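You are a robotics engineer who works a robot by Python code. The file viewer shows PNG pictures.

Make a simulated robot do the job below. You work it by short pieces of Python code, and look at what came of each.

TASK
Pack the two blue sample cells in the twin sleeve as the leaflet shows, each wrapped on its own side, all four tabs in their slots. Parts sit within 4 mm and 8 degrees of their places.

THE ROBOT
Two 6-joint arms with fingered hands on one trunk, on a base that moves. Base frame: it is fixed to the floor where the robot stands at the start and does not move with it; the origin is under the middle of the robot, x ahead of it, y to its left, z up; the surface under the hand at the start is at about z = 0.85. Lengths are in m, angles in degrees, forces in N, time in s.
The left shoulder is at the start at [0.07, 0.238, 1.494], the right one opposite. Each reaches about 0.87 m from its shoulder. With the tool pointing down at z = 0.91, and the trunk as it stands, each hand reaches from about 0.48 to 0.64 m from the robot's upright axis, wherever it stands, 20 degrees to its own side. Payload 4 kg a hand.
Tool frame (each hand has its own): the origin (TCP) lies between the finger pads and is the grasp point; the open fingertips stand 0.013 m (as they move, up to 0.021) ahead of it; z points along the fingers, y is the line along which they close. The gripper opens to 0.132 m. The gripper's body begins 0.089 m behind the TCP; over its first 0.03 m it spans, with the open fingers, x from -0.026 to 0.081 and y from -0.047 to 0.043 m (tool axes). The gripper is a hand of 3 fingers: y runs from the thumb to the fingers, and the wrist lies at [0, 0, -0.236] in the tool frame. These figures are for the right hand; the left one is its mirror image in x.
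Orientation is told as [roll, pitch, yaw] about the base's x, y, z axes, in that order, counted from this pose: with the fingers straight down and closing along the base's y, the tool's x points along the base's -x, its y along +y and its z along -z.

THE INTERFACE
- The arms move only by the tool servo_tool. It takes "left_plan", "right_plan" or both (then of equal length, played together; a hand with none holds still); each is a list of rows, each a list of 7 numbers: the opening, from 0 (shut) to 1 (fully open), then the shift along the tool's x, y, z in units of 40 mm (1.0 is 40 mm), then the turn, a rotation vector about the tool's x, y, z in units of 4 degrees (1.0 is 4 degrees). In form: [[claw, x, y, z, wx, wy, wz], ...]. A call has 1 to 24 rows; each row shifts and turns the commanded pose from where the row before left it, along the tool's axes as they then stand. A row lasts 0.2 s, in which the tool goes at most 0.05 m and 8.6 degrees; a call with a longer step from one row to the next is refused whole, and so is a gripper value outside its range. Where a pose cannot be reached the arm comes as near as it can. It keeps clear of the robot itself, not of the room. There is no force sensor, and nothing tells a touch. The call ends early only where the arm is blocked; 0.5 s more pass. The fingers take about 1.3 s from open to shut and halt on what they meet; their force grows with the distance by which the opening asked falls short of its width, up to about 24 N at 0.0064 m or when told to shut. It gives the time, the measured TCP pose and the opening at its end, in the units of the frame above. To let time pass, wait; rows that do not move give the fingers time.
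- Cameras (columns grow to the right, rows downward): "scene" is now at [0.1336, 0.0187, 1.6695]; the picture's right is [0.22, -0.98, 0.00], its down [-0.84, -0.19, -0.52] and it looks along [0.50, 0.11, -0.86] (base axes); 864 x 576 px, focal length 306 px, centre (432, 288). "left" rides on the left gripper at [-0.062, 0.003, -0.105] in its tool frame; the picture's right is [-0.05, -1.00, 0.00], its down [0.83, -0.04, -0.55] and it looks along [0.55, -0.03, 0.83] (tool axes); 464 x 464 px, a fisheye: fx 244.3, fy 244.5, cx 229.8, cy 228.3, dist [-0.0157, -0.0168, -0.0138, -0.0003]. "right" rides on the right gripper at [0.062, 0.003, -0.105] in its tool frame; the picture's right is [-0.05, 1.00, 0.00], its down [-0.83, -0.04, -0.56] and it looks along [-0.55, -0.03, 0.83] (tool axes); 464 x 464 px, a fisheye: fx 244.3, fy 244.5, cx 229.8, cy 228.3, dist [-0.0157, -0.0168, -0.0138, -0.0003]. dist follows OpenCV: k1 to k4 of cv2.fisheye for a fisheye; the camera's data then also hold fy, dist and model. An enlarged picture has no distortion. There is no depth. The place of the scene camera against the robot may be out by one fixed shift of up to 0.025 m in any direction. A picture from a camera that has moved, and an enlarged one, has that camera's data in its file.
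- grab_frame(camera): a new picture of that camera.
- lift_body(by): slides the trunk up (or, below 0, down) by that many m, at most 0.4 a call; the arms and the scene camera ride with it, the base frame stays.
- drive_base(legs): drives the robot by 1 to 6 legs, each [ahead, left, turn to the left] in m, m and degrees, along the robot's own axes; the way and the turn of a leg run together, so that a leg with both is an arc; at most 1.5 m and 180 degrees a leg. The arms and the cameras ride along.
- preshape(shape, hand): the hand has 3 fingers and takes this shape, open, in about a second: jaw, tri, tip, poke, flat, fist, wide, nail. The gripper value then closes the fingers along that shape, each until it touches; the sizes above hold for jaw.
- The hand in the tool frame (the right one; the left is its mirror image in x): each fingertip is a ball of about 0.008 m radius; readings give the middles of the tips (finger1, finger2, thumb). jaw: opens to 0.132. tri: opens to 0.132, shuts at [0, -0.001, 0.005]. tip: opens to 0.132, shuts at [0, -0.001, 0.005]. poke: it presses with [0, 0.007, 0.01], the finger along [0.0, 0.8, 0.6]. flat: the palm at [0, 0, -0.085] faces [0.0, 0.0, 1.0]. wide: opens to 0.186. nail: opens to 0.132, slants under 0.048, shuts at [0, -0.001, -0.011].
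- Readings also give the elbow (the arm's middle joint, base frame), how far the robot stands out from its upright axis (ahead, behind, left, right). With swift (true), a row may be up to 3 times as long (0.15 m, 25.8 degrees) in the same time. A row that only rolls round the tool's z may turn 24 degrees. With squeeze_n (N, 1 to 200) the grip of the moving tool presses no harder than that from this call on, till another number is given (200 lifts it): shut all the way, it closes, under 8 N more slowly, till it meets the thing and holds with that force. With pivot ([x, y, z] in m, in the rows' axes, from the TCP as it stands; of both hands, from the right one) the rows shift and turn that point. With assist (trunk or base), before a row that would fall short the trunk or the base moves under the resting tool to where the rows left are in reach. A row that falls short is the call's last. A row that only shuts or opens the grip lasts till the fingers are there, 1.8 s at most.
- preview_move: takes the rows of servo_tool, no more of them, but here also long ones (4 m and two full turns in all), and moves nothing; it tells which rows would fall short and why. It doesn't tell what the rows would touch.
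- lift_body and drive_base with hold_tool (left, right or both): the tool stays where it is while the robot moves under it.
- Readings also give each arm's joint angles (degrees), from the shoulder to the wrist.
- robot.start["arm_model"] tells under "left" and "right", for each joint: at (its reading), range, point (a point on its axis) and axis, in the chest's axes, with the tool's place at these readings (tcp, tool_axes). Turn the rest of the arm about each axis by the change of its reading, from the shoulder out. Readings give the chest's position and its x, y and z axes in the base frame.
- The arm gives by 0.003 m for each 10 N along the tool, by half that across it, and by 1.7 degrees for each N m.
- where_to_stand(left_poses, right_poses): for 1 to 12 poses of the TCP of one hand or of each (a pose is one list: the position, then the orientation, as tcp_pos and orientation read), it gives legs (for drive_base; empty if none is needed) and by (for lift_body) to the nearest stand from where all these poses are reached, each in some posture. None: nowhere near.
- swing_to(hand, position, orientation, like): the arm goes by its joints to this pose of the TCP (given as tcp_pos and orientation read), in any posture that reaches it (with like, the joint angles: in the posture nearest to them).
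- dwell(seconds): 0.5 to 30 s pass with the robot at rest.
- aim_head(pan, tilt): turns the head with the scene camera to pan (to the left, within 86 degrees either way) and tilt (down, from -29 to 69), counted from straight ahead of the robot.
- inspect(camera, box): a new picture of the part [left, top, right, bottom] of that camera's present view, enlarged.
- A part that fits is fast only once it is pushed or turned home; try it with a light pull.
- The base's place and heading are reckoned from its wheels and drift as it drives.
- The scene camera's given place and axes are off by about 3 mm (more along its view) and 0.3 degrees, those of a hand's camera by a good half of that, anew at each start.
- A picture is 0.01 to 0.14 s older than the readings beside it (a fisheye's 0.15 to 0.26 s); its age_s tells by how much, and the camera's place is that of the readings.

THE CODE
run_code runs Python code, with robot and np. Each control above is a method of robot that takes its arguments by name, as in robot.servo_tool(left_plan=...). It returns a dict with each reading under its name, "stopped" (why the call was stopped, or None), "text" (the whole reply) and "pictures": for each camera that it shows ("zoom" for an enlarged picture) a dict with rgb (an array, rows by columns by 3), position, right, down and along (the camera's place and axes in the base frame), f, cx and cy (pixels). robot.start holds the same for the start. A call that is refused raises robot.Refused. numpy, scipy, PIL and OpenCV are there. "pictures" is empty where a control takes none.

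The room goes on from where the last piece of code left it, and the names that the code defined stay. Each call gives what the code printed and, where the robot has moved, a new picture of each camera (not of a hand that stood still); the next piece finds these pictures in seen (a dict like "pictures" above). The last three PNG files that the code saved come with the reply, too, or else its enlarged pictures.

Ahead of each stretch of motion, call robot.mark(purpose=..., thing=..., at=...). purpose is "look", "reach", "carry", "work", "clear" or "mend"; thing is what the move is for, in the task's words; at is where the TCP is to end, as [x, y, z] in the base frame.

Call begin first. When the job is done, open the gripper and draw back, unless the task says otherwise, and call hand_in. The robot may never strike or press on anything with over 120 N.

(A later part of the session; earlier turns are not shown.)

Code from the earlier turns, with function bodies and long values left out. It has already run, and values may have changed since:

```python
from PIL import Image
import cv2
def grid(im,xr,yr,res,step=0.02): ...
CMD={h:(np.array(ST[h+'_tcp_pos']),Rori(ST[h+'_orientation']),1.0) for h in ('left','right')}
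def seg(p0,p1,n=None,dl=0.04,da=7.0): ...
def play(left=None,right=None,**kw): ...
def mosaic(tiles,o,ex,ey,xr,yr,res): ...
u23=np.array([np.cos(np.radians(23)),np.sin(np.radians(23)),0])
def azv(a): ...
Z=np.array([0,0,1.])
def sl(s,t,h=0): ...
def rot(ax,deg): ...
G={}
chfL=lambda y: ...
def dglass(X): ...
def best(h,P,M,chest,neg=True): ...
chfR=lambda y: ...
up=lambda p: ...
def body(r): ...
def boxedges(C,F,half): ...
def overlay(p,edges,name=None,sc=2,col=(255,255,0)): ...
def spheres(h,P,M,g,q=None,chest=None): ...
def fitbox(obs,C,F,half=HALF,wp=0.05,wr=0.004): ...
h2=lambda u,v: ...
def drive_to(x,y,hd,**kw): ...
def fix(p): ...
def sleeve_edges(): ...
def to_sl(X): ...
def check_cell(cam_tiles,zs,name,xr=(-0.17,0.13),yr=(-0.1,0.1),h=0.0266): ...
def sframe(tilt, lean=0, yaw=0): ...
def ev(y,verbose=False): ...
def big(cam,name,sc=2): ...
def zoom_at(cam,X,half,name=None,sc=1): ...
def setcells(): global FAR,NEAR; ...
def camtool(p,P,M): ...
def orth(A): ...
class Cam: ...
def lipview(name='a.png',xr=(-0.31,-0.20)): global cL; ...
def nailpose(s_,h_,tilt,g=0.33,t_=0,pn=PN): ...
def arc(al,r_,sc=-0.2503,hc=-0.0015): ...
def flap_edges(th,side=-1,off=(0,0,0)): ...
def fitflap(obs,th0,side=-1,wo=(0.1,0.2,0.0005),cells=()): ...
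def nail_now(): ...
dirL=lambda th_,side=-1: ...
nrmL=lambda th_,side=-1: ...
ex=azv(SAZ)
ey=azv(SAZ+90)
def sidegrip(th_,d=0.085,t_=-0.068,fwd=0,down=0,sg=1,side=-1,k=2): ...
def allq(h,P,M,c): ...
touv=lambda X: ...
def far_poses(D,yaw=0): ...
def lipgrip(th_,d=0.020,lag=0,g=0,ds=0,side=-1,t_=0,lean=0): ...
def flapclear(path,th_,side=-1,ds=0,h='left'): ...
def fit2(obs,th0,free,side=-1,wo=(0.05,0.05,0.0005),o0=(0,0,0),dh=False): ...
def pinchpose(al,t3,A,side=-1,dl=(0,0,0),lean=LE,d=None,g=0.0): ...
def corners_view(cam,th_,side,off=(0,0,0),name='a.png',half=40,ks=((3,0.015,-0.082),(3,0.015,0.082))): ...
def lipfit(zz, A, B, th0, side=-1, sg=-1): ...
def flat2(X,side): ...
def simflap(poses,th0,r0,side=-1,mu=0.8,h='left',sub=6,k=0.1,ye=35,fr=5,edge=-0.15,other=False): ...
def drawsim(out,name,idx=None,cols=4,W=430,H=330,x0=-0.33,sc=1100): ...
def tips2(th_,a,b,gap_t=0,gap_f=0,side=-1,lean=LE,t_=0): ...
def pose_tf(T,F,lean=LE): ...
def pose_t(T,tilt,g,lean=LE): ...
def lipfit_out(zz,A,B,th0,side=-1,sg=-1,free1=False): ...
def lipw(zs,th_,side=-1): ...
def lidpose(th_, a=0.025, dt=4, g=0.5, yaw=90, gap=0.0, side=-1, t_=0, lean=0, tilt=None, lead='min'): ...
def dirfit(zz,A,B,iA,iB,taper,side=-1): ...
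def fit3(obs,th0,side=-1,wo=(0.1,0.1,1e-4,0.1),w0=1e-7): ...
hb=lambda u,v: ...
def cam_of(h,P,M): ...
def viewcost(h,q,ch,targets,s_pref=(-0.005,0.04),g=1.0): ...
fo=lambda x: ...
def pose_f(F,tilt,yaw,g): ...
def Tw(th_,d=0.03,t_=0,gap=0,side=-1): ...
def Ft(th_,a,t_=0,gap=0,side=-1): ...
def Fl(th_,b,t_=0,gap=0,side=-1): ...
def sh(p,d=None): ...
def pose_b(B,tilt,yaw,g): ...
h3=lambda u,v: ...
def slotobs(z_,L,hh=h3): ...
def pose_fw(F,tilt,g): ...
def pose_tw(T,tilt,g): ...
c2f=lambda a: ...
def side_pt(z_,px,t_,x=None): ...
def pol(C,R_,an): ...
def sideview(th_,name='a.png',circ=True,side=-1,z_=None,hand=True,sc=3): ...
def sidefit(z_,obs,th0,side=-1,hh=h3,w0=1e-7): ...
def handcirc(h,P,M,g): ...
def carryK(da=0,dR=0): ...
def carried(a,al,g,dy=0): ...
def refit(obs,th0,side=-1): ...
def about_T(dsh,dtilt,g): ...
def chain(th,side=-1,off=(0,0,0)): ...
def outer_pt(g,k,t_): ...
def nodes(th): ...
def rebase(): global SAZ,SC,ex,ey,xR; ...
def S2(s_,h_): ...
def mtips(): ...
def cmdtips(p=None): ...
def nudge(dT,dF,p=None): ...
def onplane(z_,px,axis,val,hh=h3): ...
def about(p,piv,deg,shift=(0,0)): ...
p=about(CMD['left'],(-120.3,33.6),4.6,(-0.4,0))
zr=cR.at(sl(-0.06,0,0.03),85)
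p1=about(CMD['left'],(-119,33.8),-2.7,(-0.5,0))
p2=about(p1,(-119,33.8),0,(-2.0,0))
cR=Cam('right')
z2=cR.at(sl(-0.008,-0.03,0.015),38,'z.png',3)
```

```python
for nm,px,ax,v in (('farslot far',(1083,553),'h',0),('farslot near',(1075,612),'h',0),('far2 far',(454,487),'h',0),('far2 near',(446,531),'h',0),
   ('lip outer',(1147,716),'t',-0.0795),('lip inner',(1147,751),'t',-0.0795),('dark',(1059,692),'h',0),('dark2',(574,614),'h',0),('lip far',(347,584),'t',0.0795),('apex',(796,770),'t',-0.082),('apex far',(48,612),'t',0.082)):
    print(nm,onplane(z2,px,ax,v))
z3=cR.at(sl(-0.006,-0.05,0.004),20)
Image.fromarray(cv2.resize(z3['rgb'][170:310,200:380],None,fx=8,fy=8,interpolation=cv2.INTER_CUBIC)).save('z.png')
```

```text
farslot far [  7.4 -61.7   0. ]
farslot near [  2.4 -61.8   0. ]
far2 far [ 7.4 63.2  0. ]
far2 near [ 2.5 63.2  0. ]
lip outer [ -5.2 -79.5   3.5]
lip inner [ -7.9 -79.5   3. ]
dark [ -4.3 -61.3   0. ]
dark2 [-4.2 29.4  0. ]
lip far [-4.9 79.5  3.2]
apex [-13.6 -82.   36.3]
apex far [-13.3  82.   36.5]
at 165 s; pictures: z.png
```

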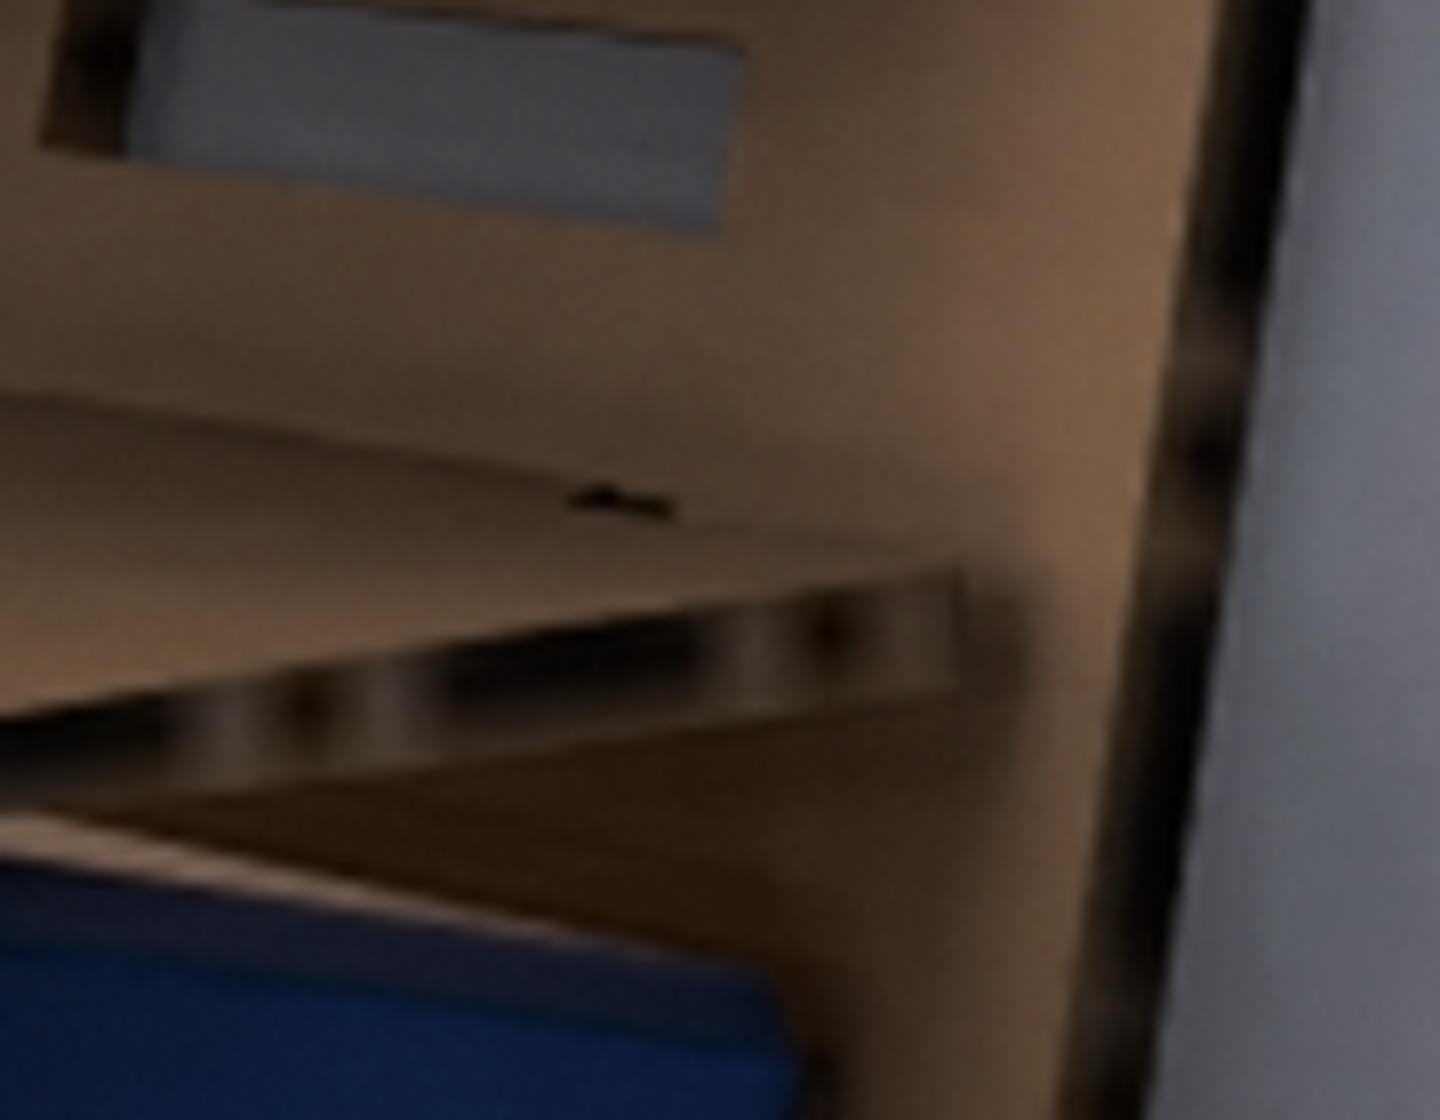

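```python
p1=about(CMD['left'],(-119,33.8),0,(-1.7,0)); p2=about(p1,(-120,33.8),1.6,(-0.3,-0.5)); p3=about(p2,(-120,33.8),1.6,(0,-0.5)); print([to_sl(x).round(1) for x in cmdtips(p3)])
robot.mark(purpose='work',thing='near flap: press its tabs into their slots',at=list(map(float,p3[0])))
play(left=[p1,p1]+seg(p1,p2,n=2)+seg(p2,p3,n=2)); mtips()
cR=Cam('right')
z2=cR.at(sl(-0.008,-0.03,0.015),38,'z.png',3)
```

```text
[array([-129.2,   25. ,   25. ]), array([-27.6,  25. ,  38.3])]
left at [0.3885 0.061  0.8927] err mm [-0.9  1.4  4.2] deg [ 0.9 -0.8  0.2] grip 0.0863 t 166.8
tips [[-27.4, 14.2, 43.1], [-27.8, 39.7, 43.4], [-129.7, 26.5, 28.3]] cmd-meas [-0.1 -1.6 -4.2]
at 167 s; pictures: scene, z.png
```

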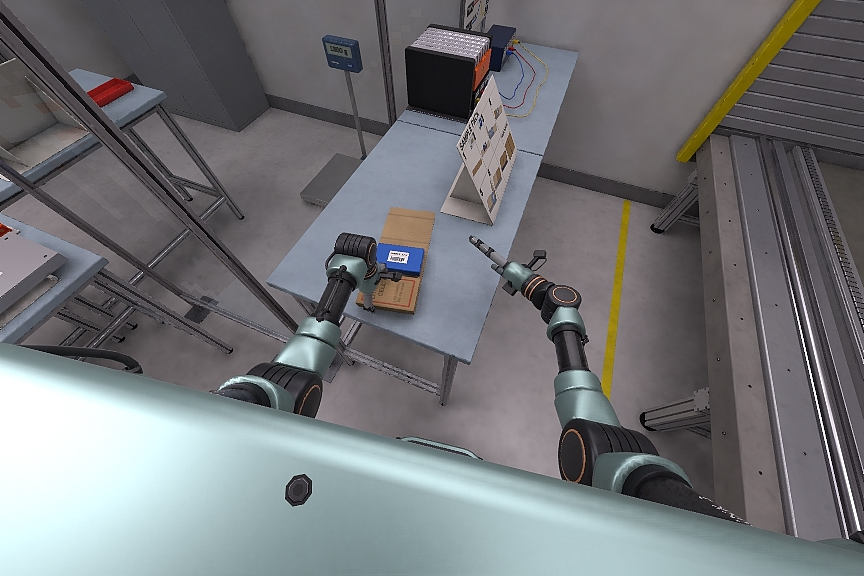

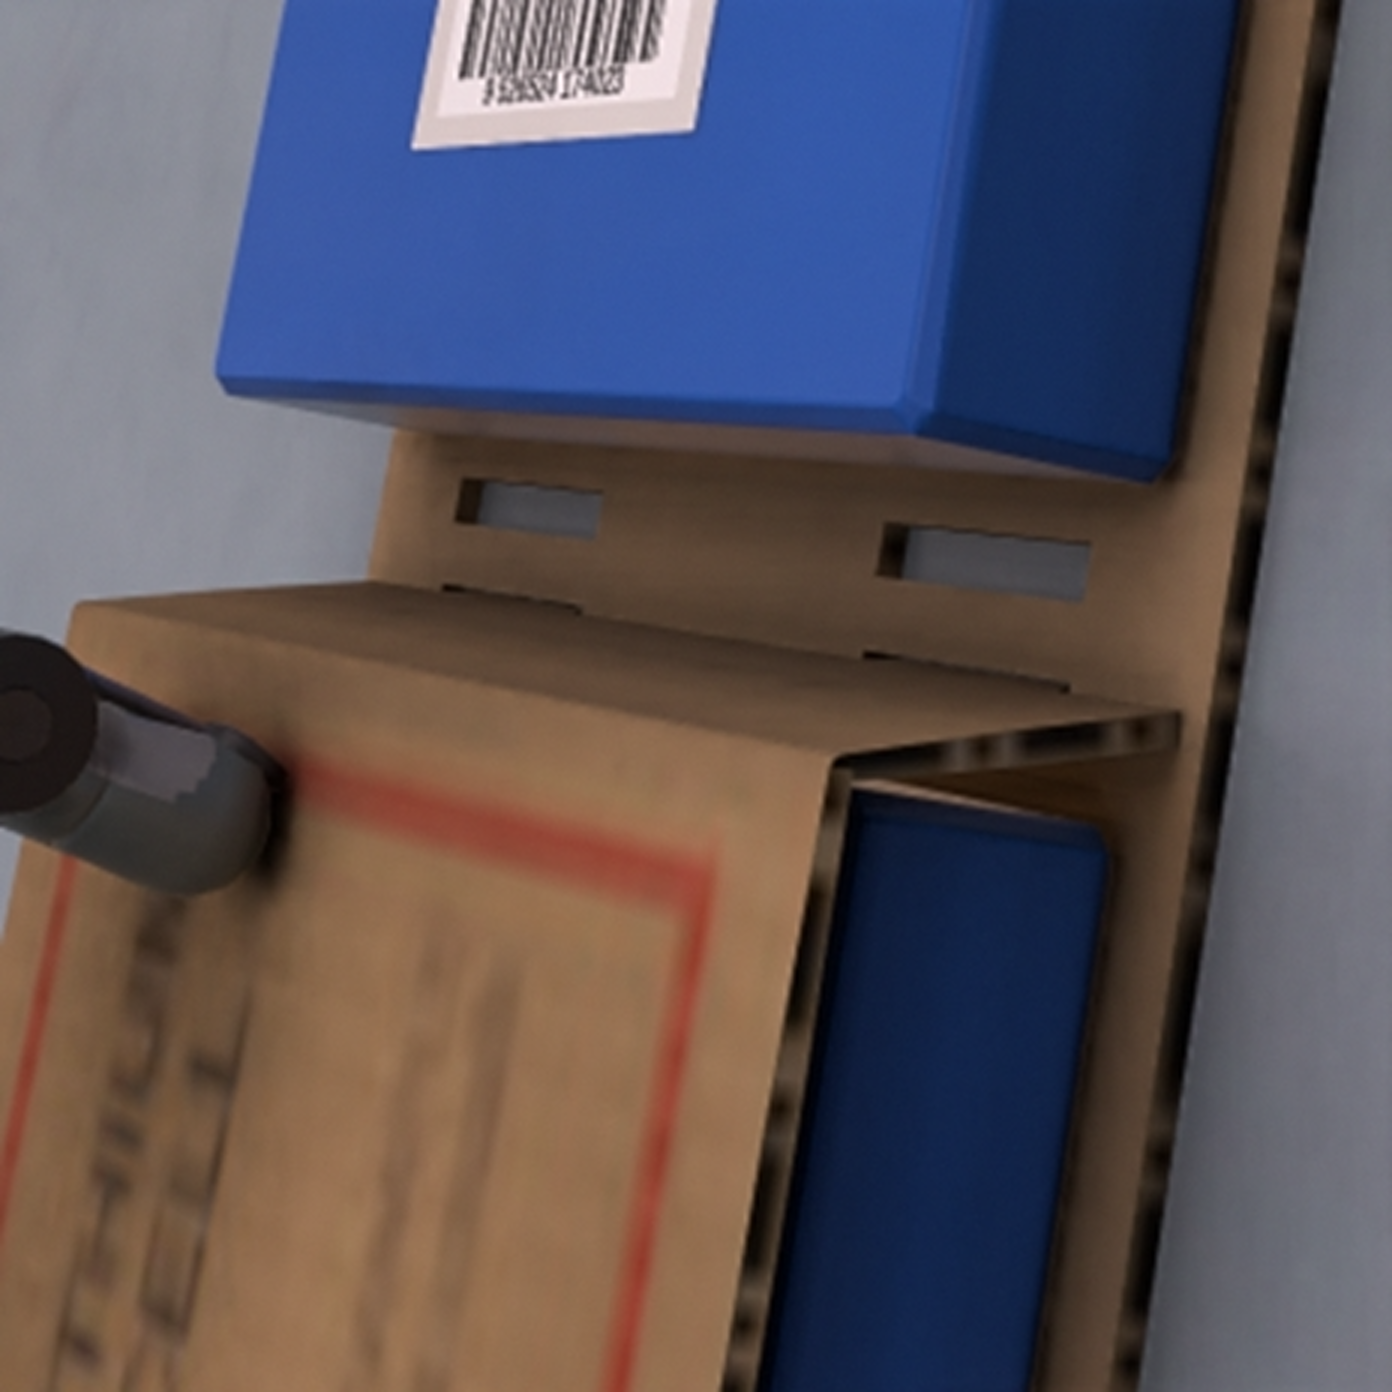

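```python
for nm,px,ax,v in (('farslot far',(1092,543),'h',0),('farslot near',(1085,603),'h',0),
   ('lip outer',(1181,712),'t',-0.0805),('lip inner',(1179,747),'t',-0.0805),('dark',(1070,685),'h',0),('lip far',(372,581),'t',0.0785),('apex',(832,759),'t',-0.083),('apex far',(76,604),'t',0.081)):
    print(nm,onplane(z2,px,ax,v))
zr=cR.at(sl(-0.06,0,0.03),85); sideview([77,104,78],'a.png',z_=zr,hand=False)
z3=cR.at(sl(-0.06,-0.082,0.015),50,'z.png',3)
```

```text
farslot far [  8.3 -62.8   0. ]
farslot near [  3.3 -63.1   0. ]
lip outer [ -4.4 -80.5   1. ]
lip inner [ -7.2 -80.5   0.7]
dark [ -3.7 -62.7   0. ]
lip far [-4.1 78.5  0.7]
apex [-12.4 -83.   34. ]
apex far [-12.   81.   33.9]
at 167 s; pictures: a.png, z.png
```

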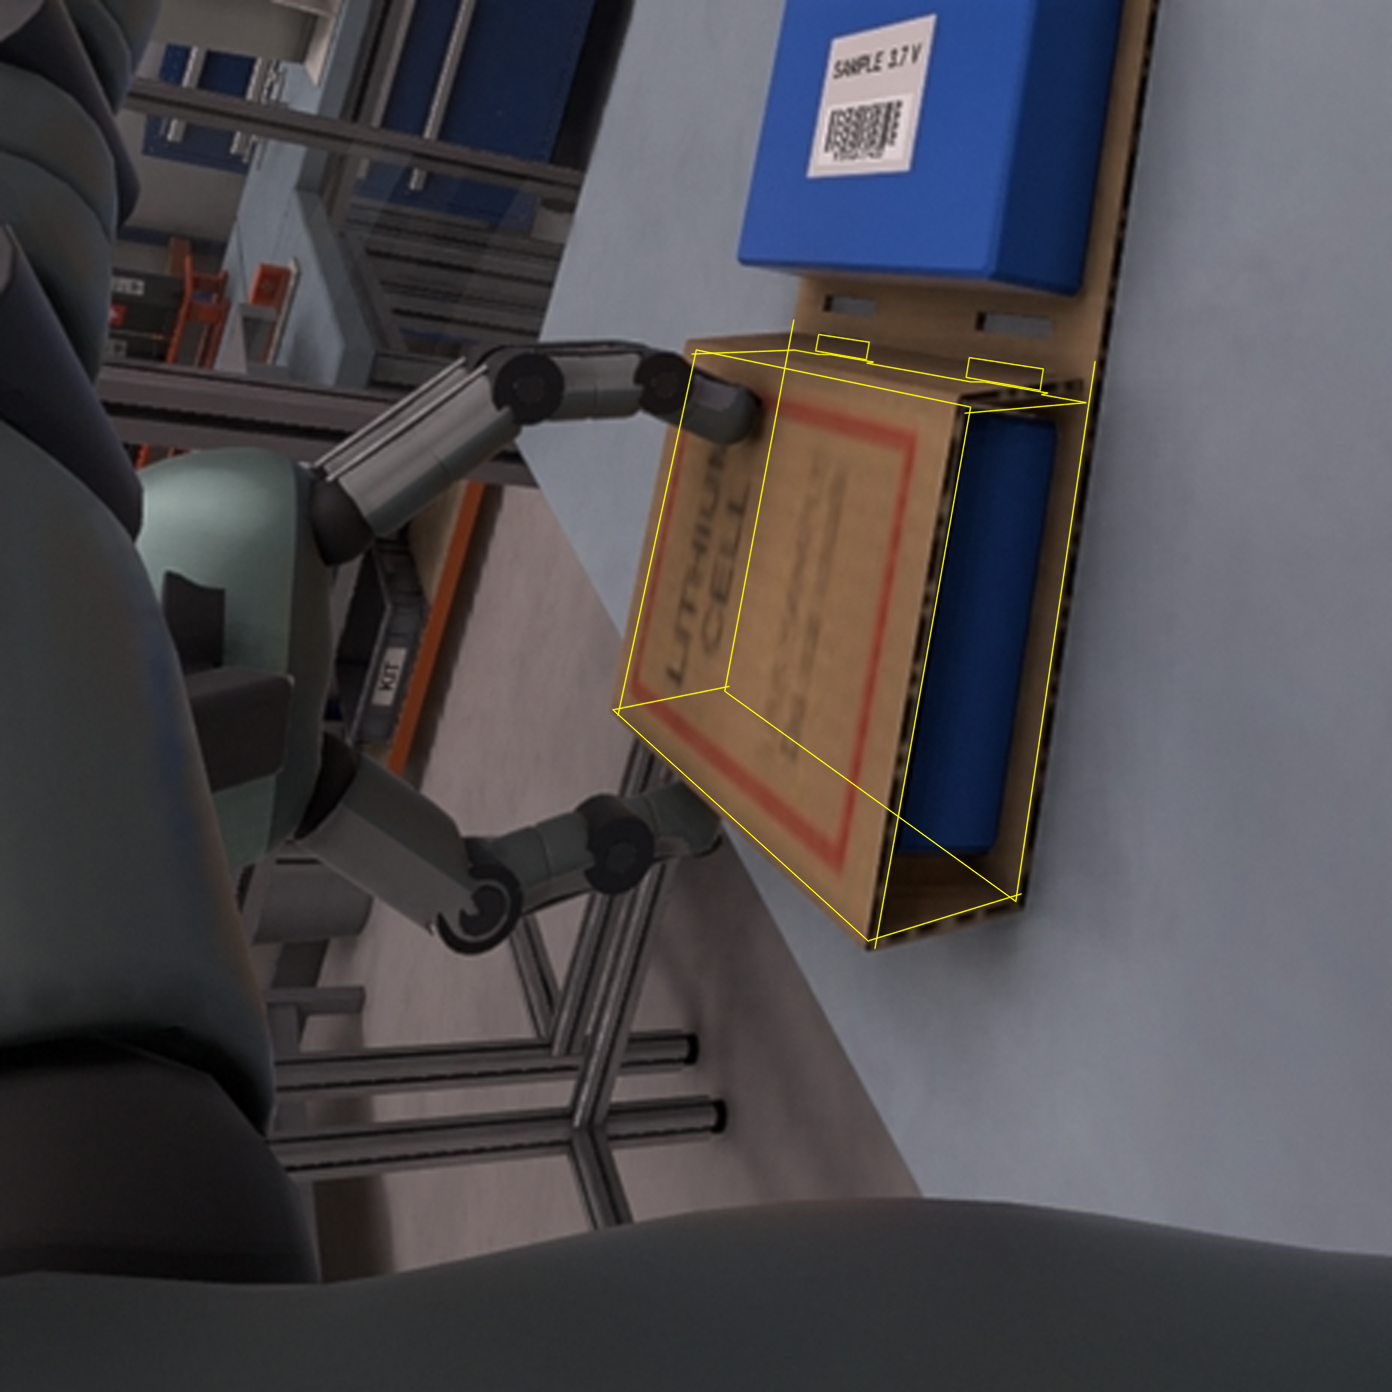

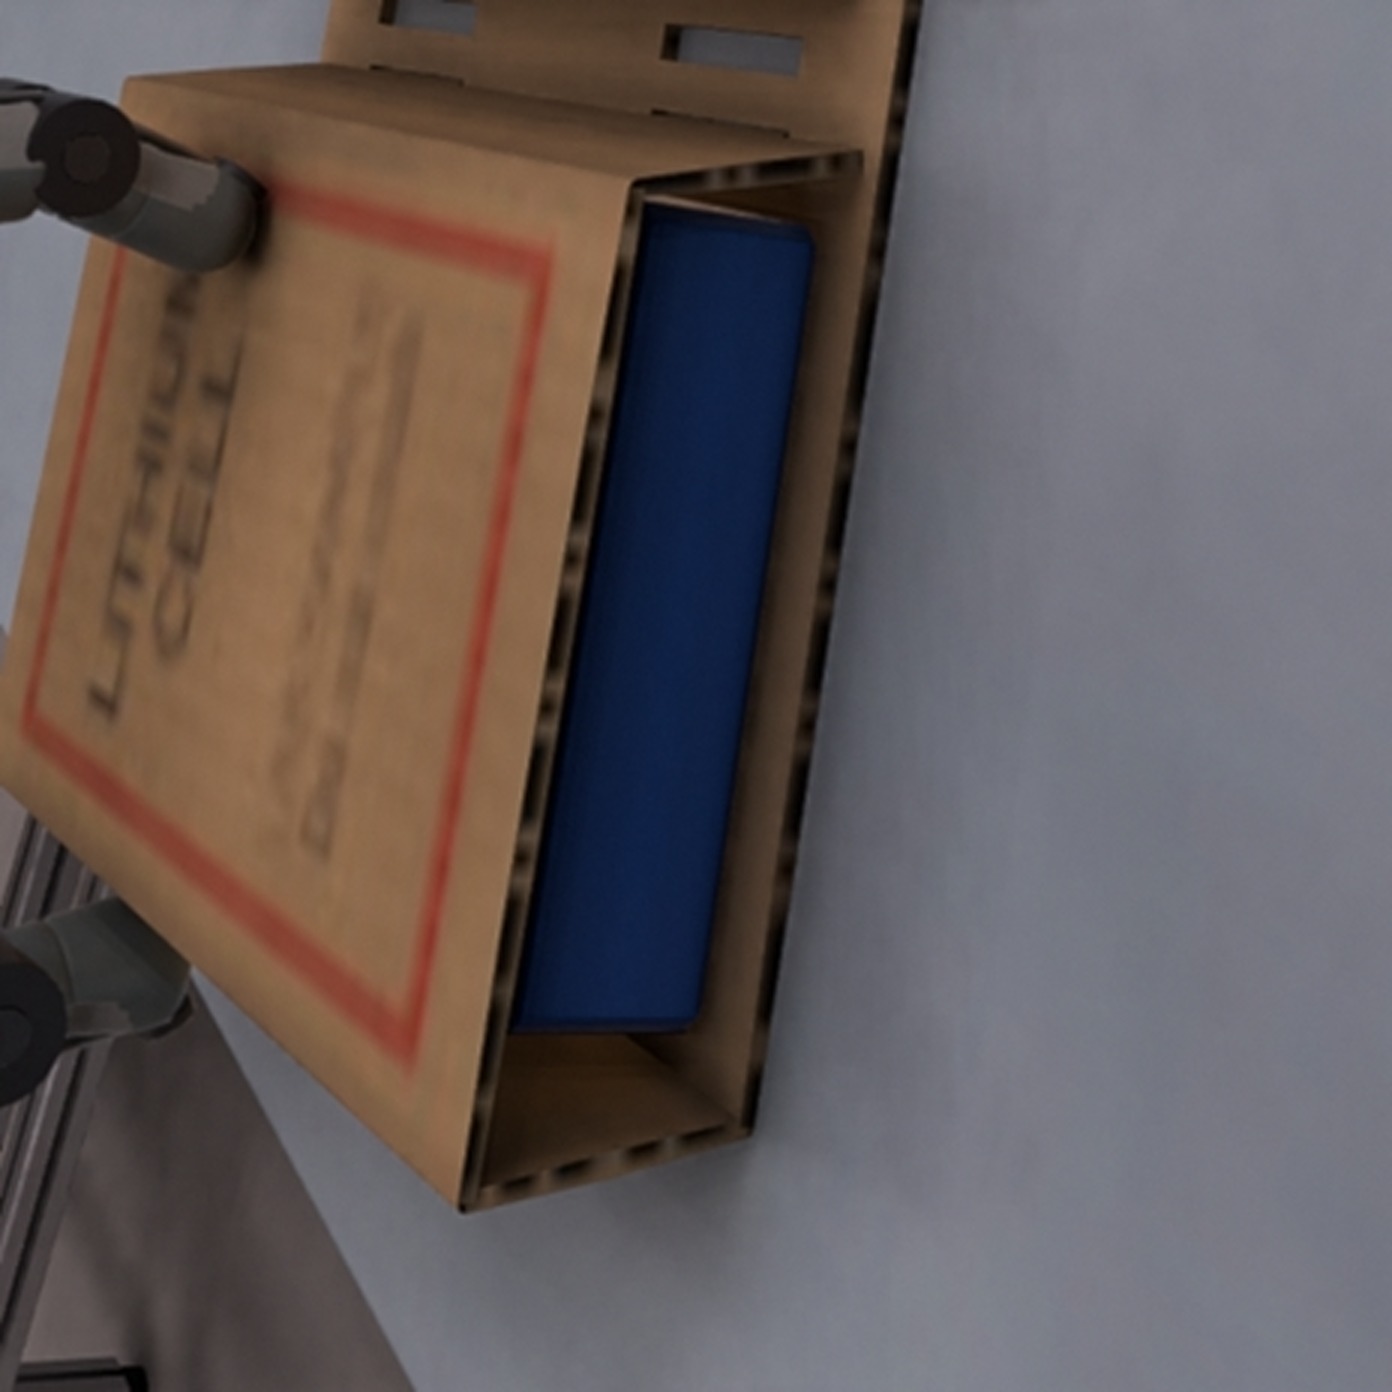

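```python
p0=CMD['left']; p1=about(p0,(0,0),0,(8,-0.3)); p2=about(p0,(0,0),0,(15,0))
robot.mark(purpose='work',thing='near flap: press tabs home and square the wall',at=list(map(float,p2[0])))
play(left=seg(p0,p1,n=3)+seg(p1,p2,n=3)); mtips()
cR=Cam('right')
z3=cR.at(sl(-0.06,-0.082,0.015),55,'z.png',3)
z2=cR.at(sl(-0.008,-0.03,0.015),38,'b.png',3)
```

```text
left at [0.3988 0.0669 0.8927] err mm [-2.7 -1.7  4.2] deg [ 0.4 -0.3  0. ] grip 0.0895 t 168.5
tips [[-10.2, 13.5, 42.9], [-16.0, 37.1, 42.3], [-124.2, 25.5, 28.7]] cmd-meas [ 3.2 -0.2 -4.2]
at 168 s; pictures: scene, left, z.png, b.png
```

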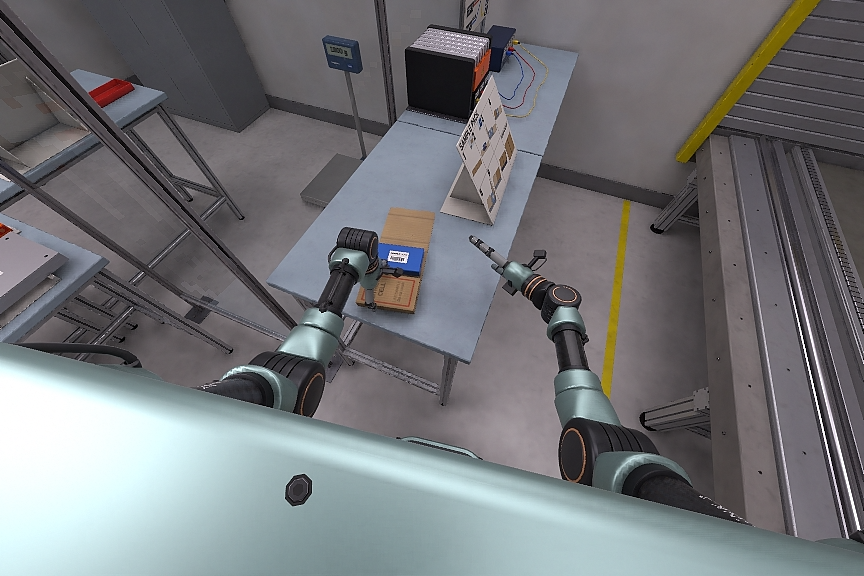

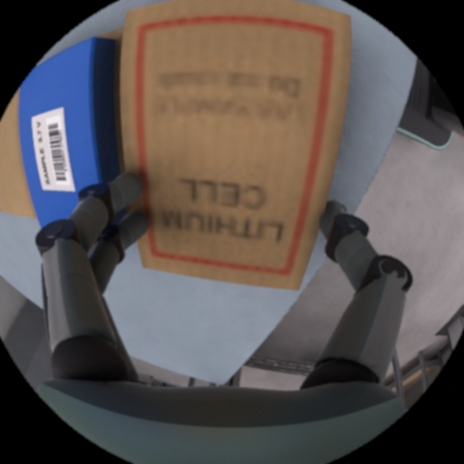

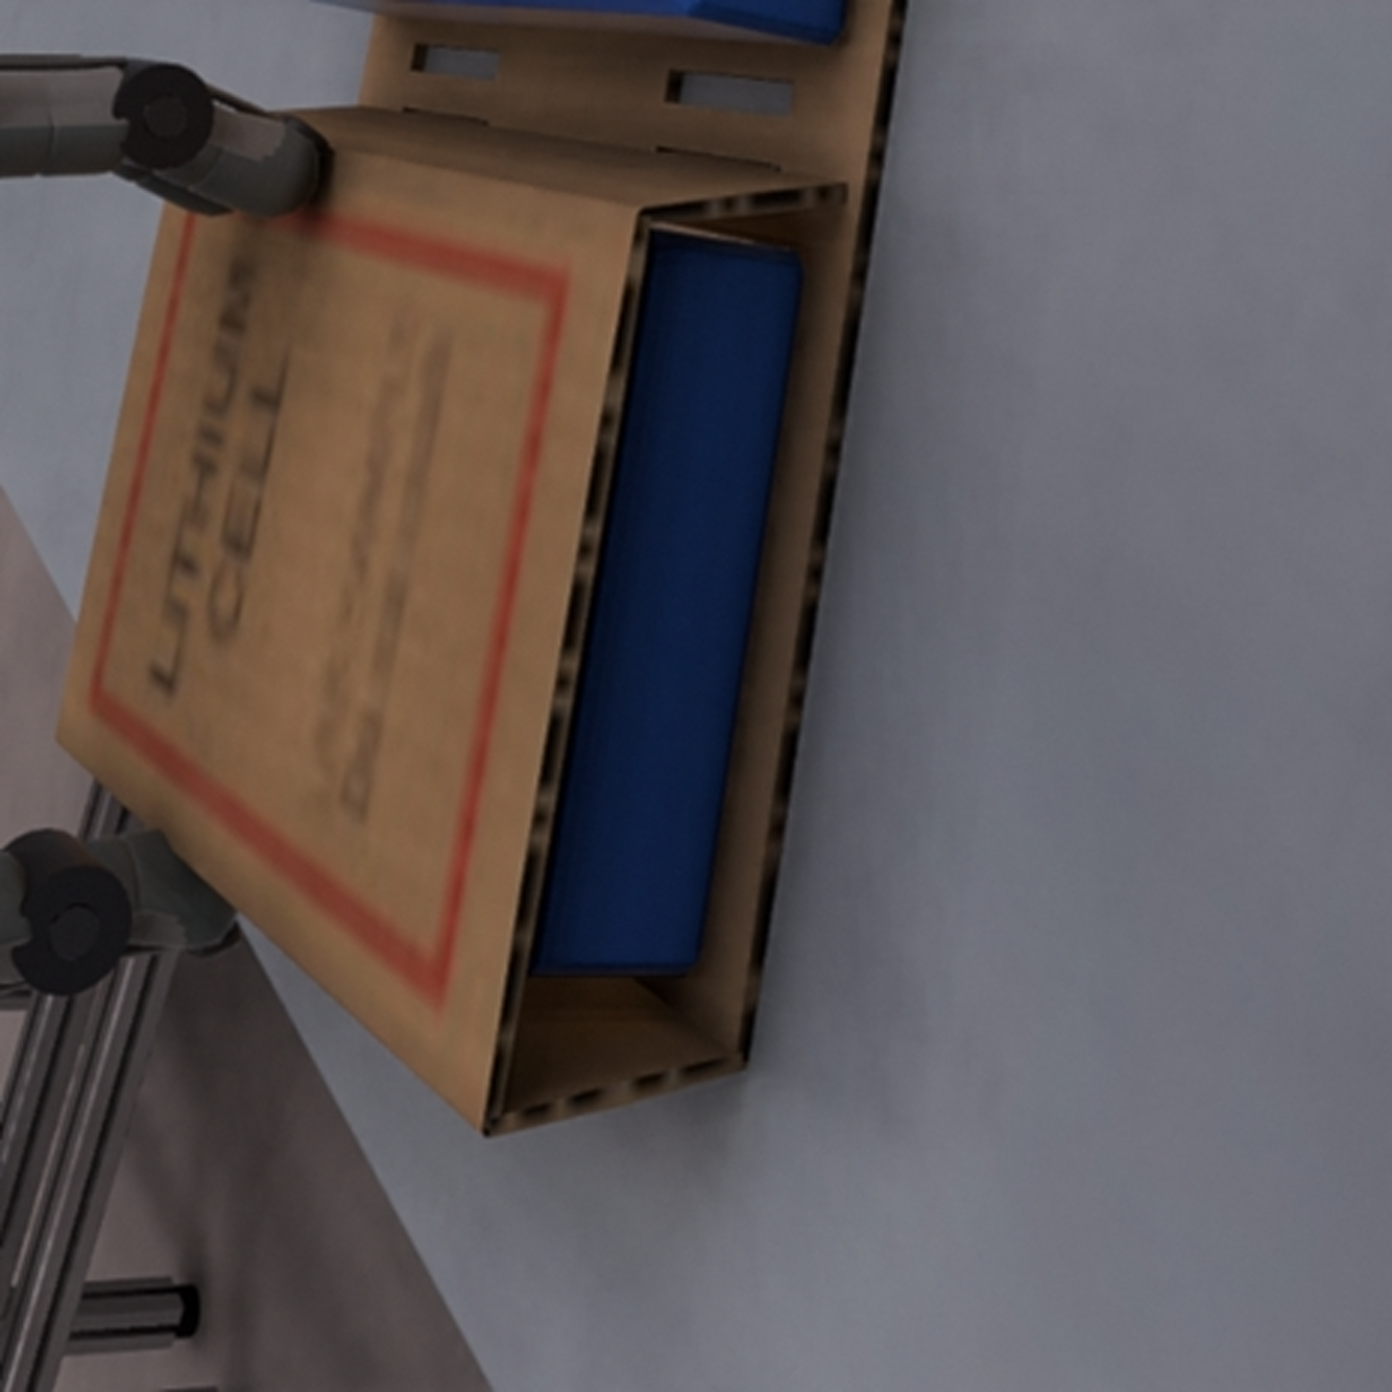

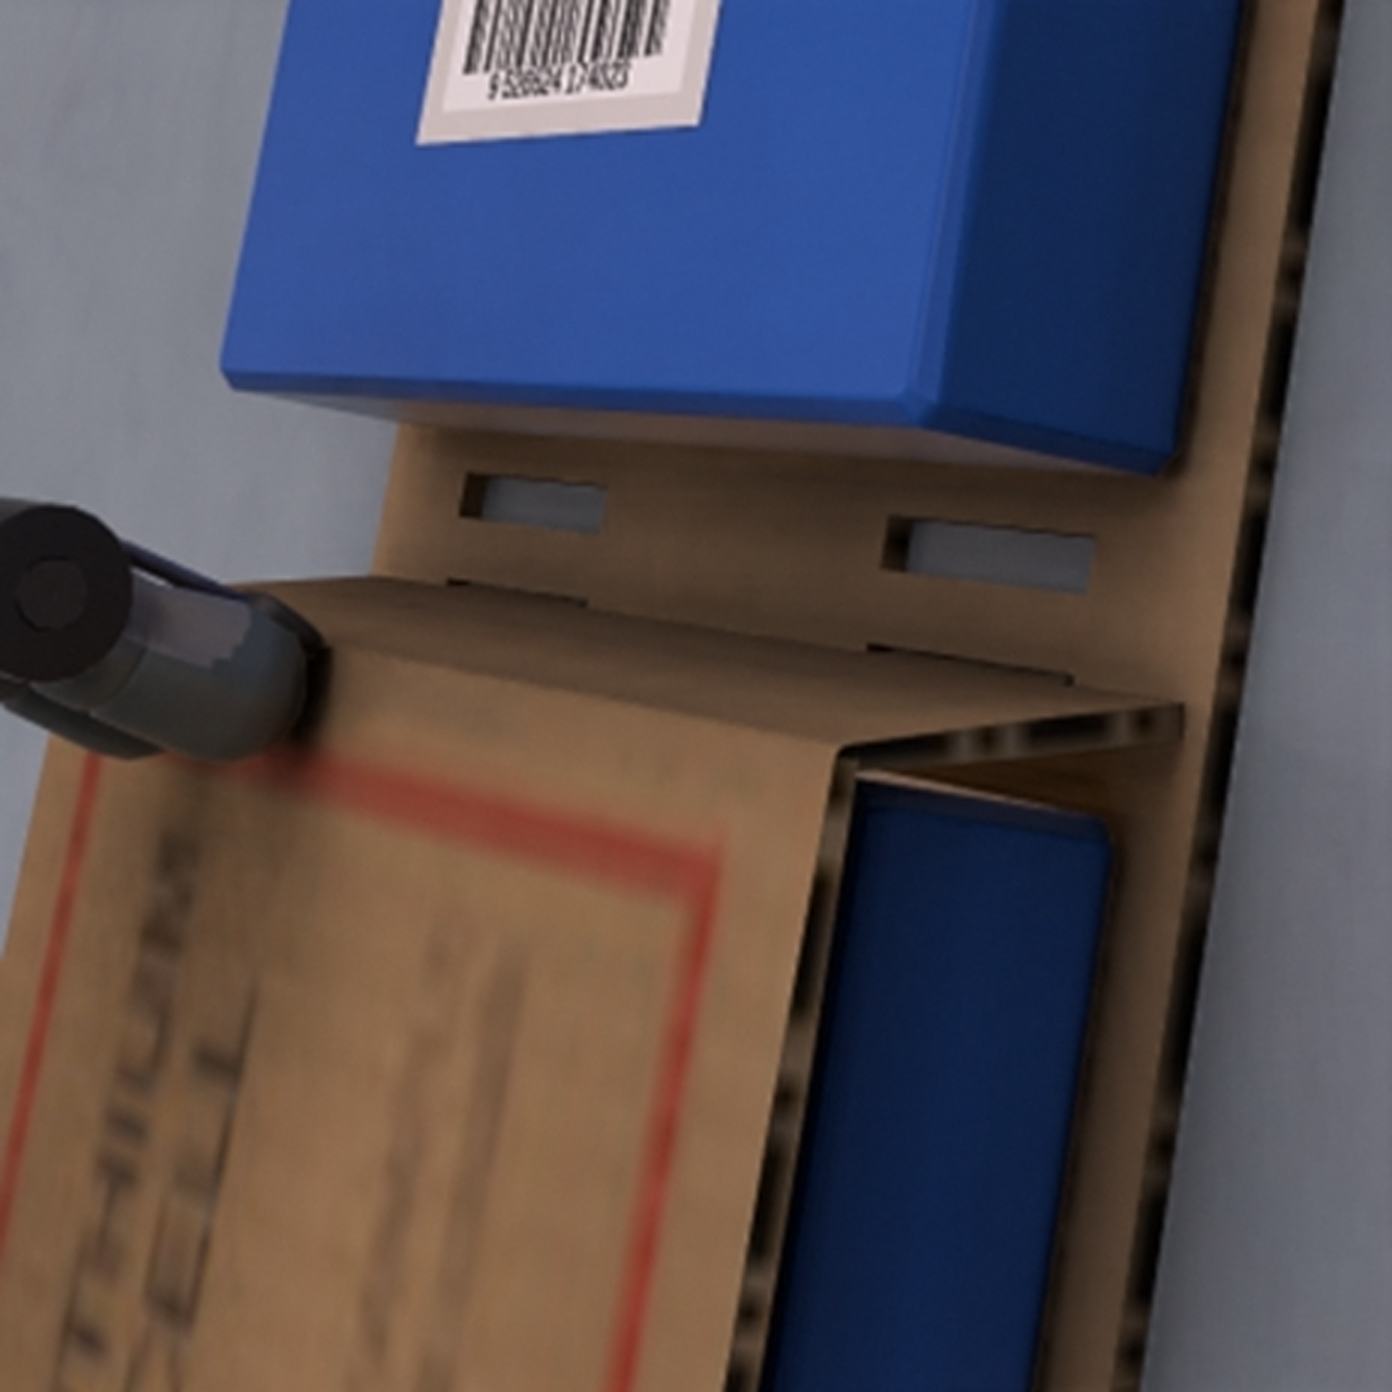

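```python
p0=CMD['left']; p1=about(p0,(0,0),0,(-7,4)); p2=about(p0,(0,0),0,(-15,14))
robot.mark(purpose='clear',thing='near flap',at=list(map(float,p2[0])))
play(left=[p1]+seg(p1,p2,n=2)); mtips()
cR=Cam('right')
z3=cR.at(sl(-0.06,-0.082,0.015),55,'z.png',3)
z2=cR.at(sl(-0.008,-0.03,0.015),38,'b.png',3)
```

```text
left at [0.3883 0.0597 0.9029] err mm [-1.1  0.1  0.4] deg [ 0.2 -0.2  0. ] grip 0.0832 t 169.7
tips [[-29.3, 13.5, 52.7], [-30.0, 37.3, 51.0], [-131.1, 25.5, 40.0]] cmd-meas [ 0.9 -0.7 -0.4]
at 170 s; pictures: scene, left, z.png, b.png
```

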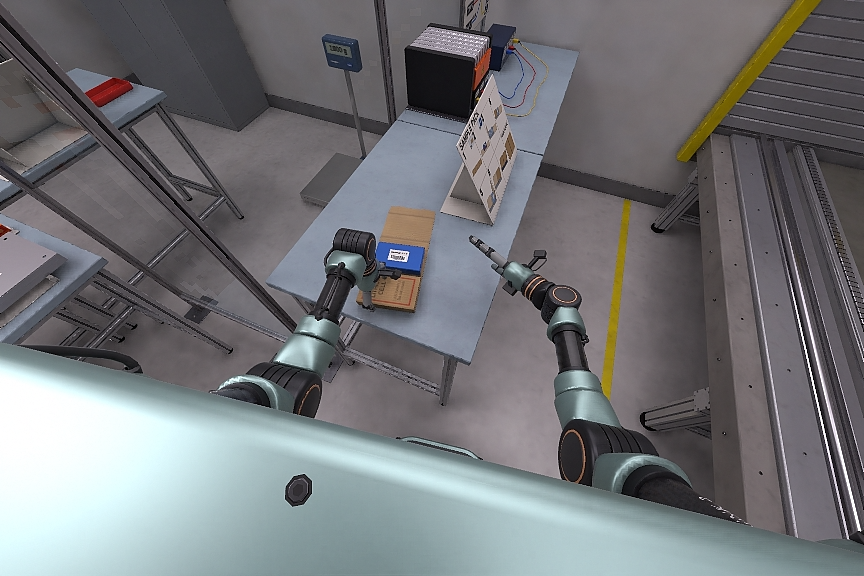

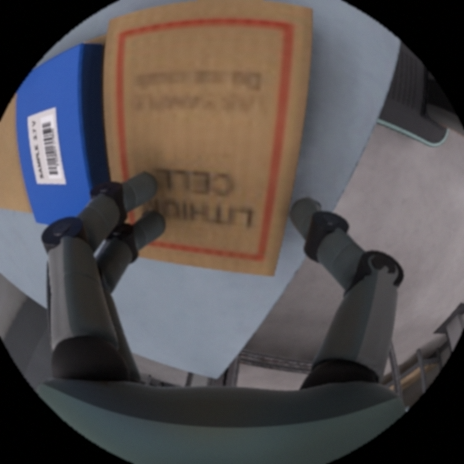

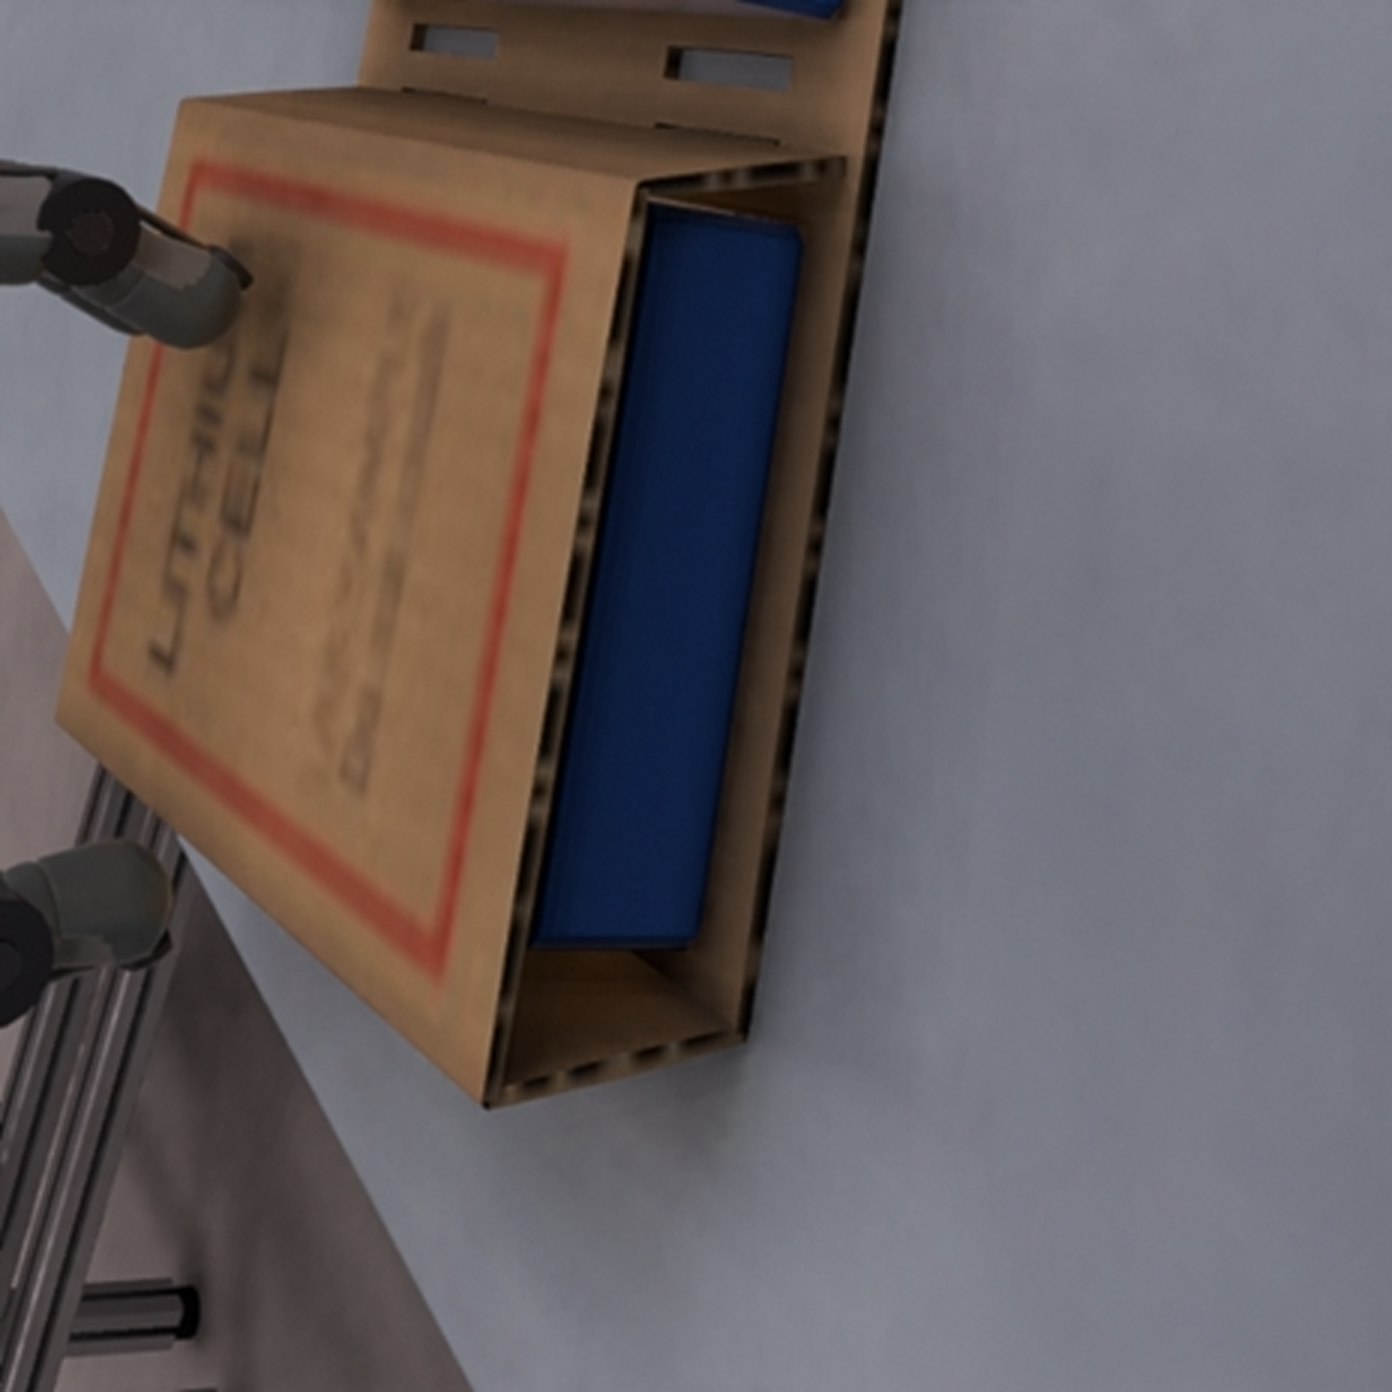

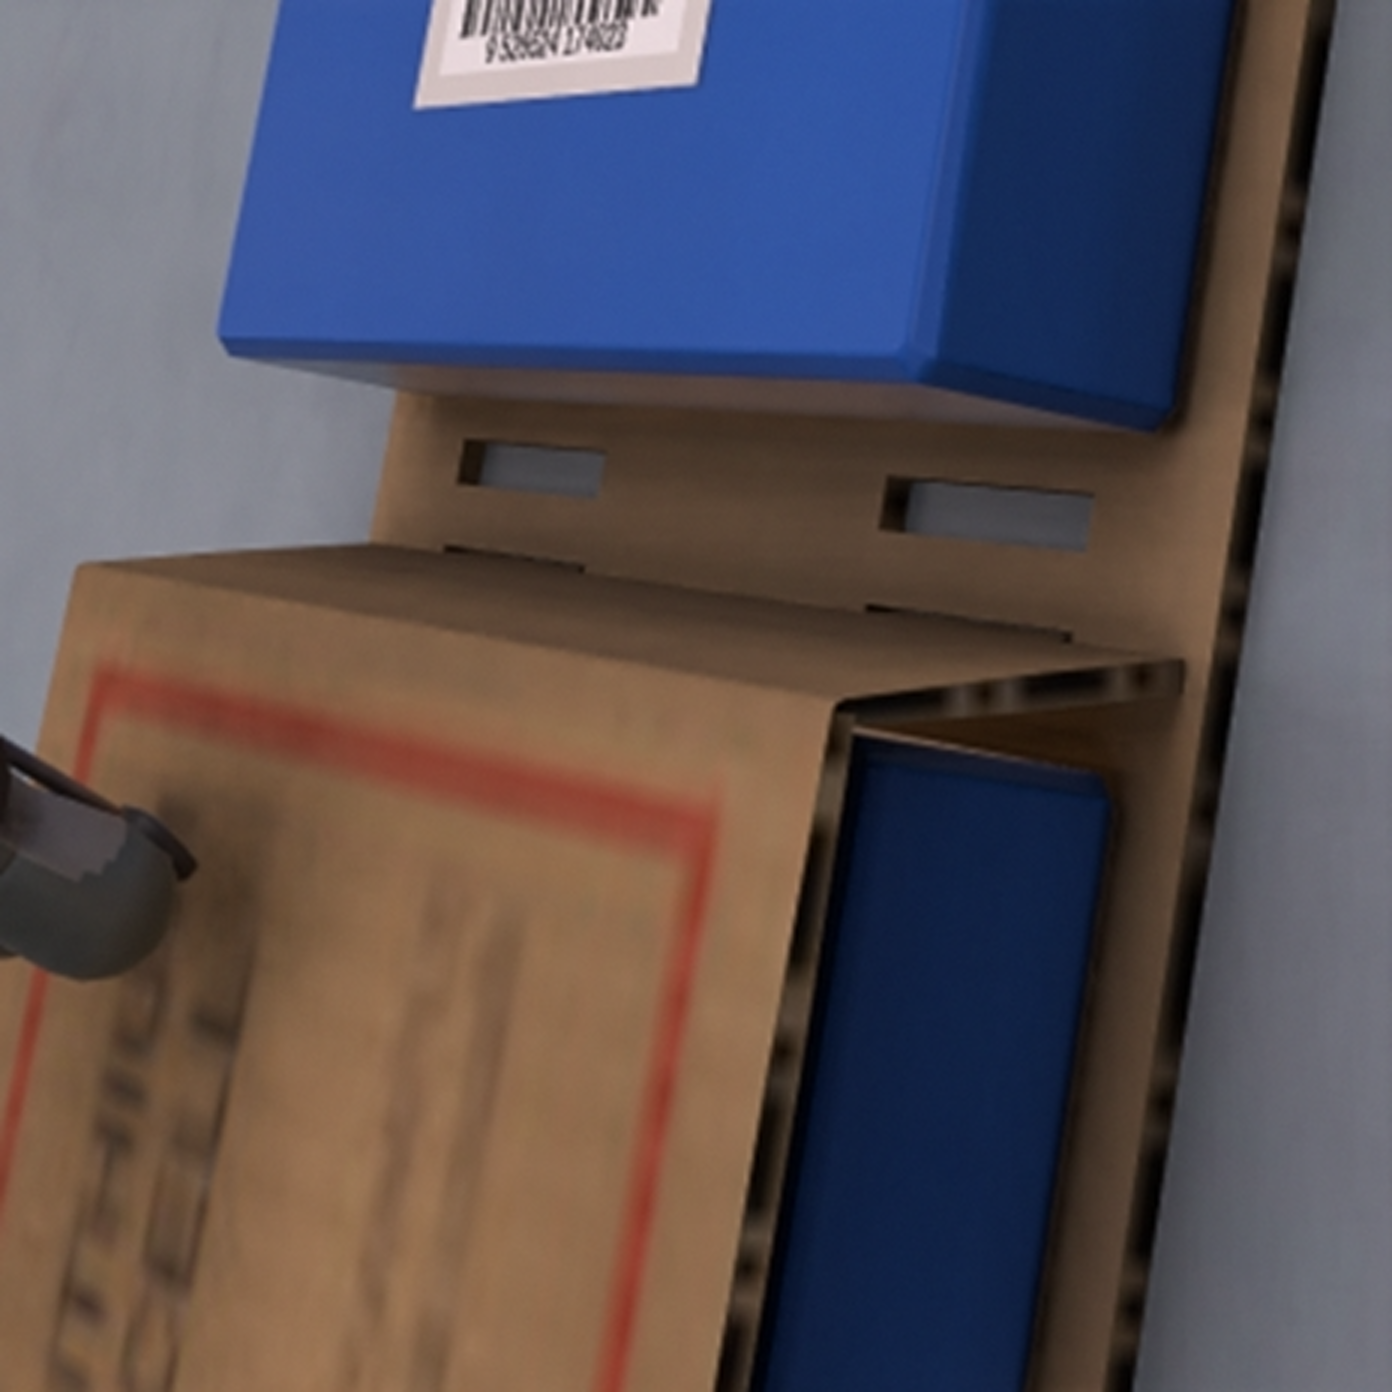

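```python
print({h:(G[h]['S'],G[h]['E']) for h in G}); print(G['left'].keys())
print([ (j['at'],j['range']) for j in robot.start['arm_model']['left']['joints']] if 'joints' in robot.start['arm_model']['left'] else robot.start['arm_model']['left'])
print(robot.start['stands out'])
p=fix(robot.grab_frame(camera='scene')['pictures']['scene'])
v23=azv(113)
im=mosaic([p],np.zeros(3),u23,v23,(-0.6,1.6),(-1.6,0.4),0.002)
Image.fromarray(grid(im,(-0.6,1.6),(-1.6,0.4),0.002,0.2)).save('a.png')
big('scene','b.png')
```

```text
{'left': (array([0.0659, 0.2367, 0.0008]), array([ 0.1257,  0.2986, -0.3094])), 'right': (array([ 0.0659, -0.2386,  0.0005]), array([ 0.3091, -0.1535, -0.1925]))}
dict_keys(['A', 'S', 'E', 'W', 'T', 'w_t', 'at', 'rg'])
{'at': [5.33, 11.1, 0.0, 109.09, 12.11, -113.93, 93.95], 'range': [[-66.0, 170.0], [-23.0, 147.0], [0.0, 0.0], [2.0, 144.0], [-164.0, 164.0], [-115.0, 115.0], [-172.0, 172.0]], 'point': [[0.0659, 0.1669, 0.0007], [0.0659, 0.2367, 0.0008], [0.0749, 0.2553, -0.0931], [0.1257, 0.2986, -0.3094], [0.23, 0.2977, -0.2948], [0.4252, 0.2842, -0.2069], [0.4255, 0.2842, -0.2619]], 'axis': [[0.0, -1.0, -0.0006], [0.9954, -0.0001, 0.0955], [0.0, 0.0, 0.0], [0.0184, -0.9812, -0.1923], [-0.9101, 0.0632, -0.4096], [-0.0689, -0.9976, -0.0009], [-0.0045, -0.0006, 1.0]], 'slides': [False, False, False, False, False, False, False], 'tcp': [0.4263, 0.2843, -0.4432], 'tool_axes': [[-1.0, 0.0, -0.0045], [0.0, 1.0, 0.0006], [0.0045, 0.0006, -1.0]]}
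[0.666, 0.235, 0.369, 0.304]
at 170 s; pictures: a.png, b.png
```

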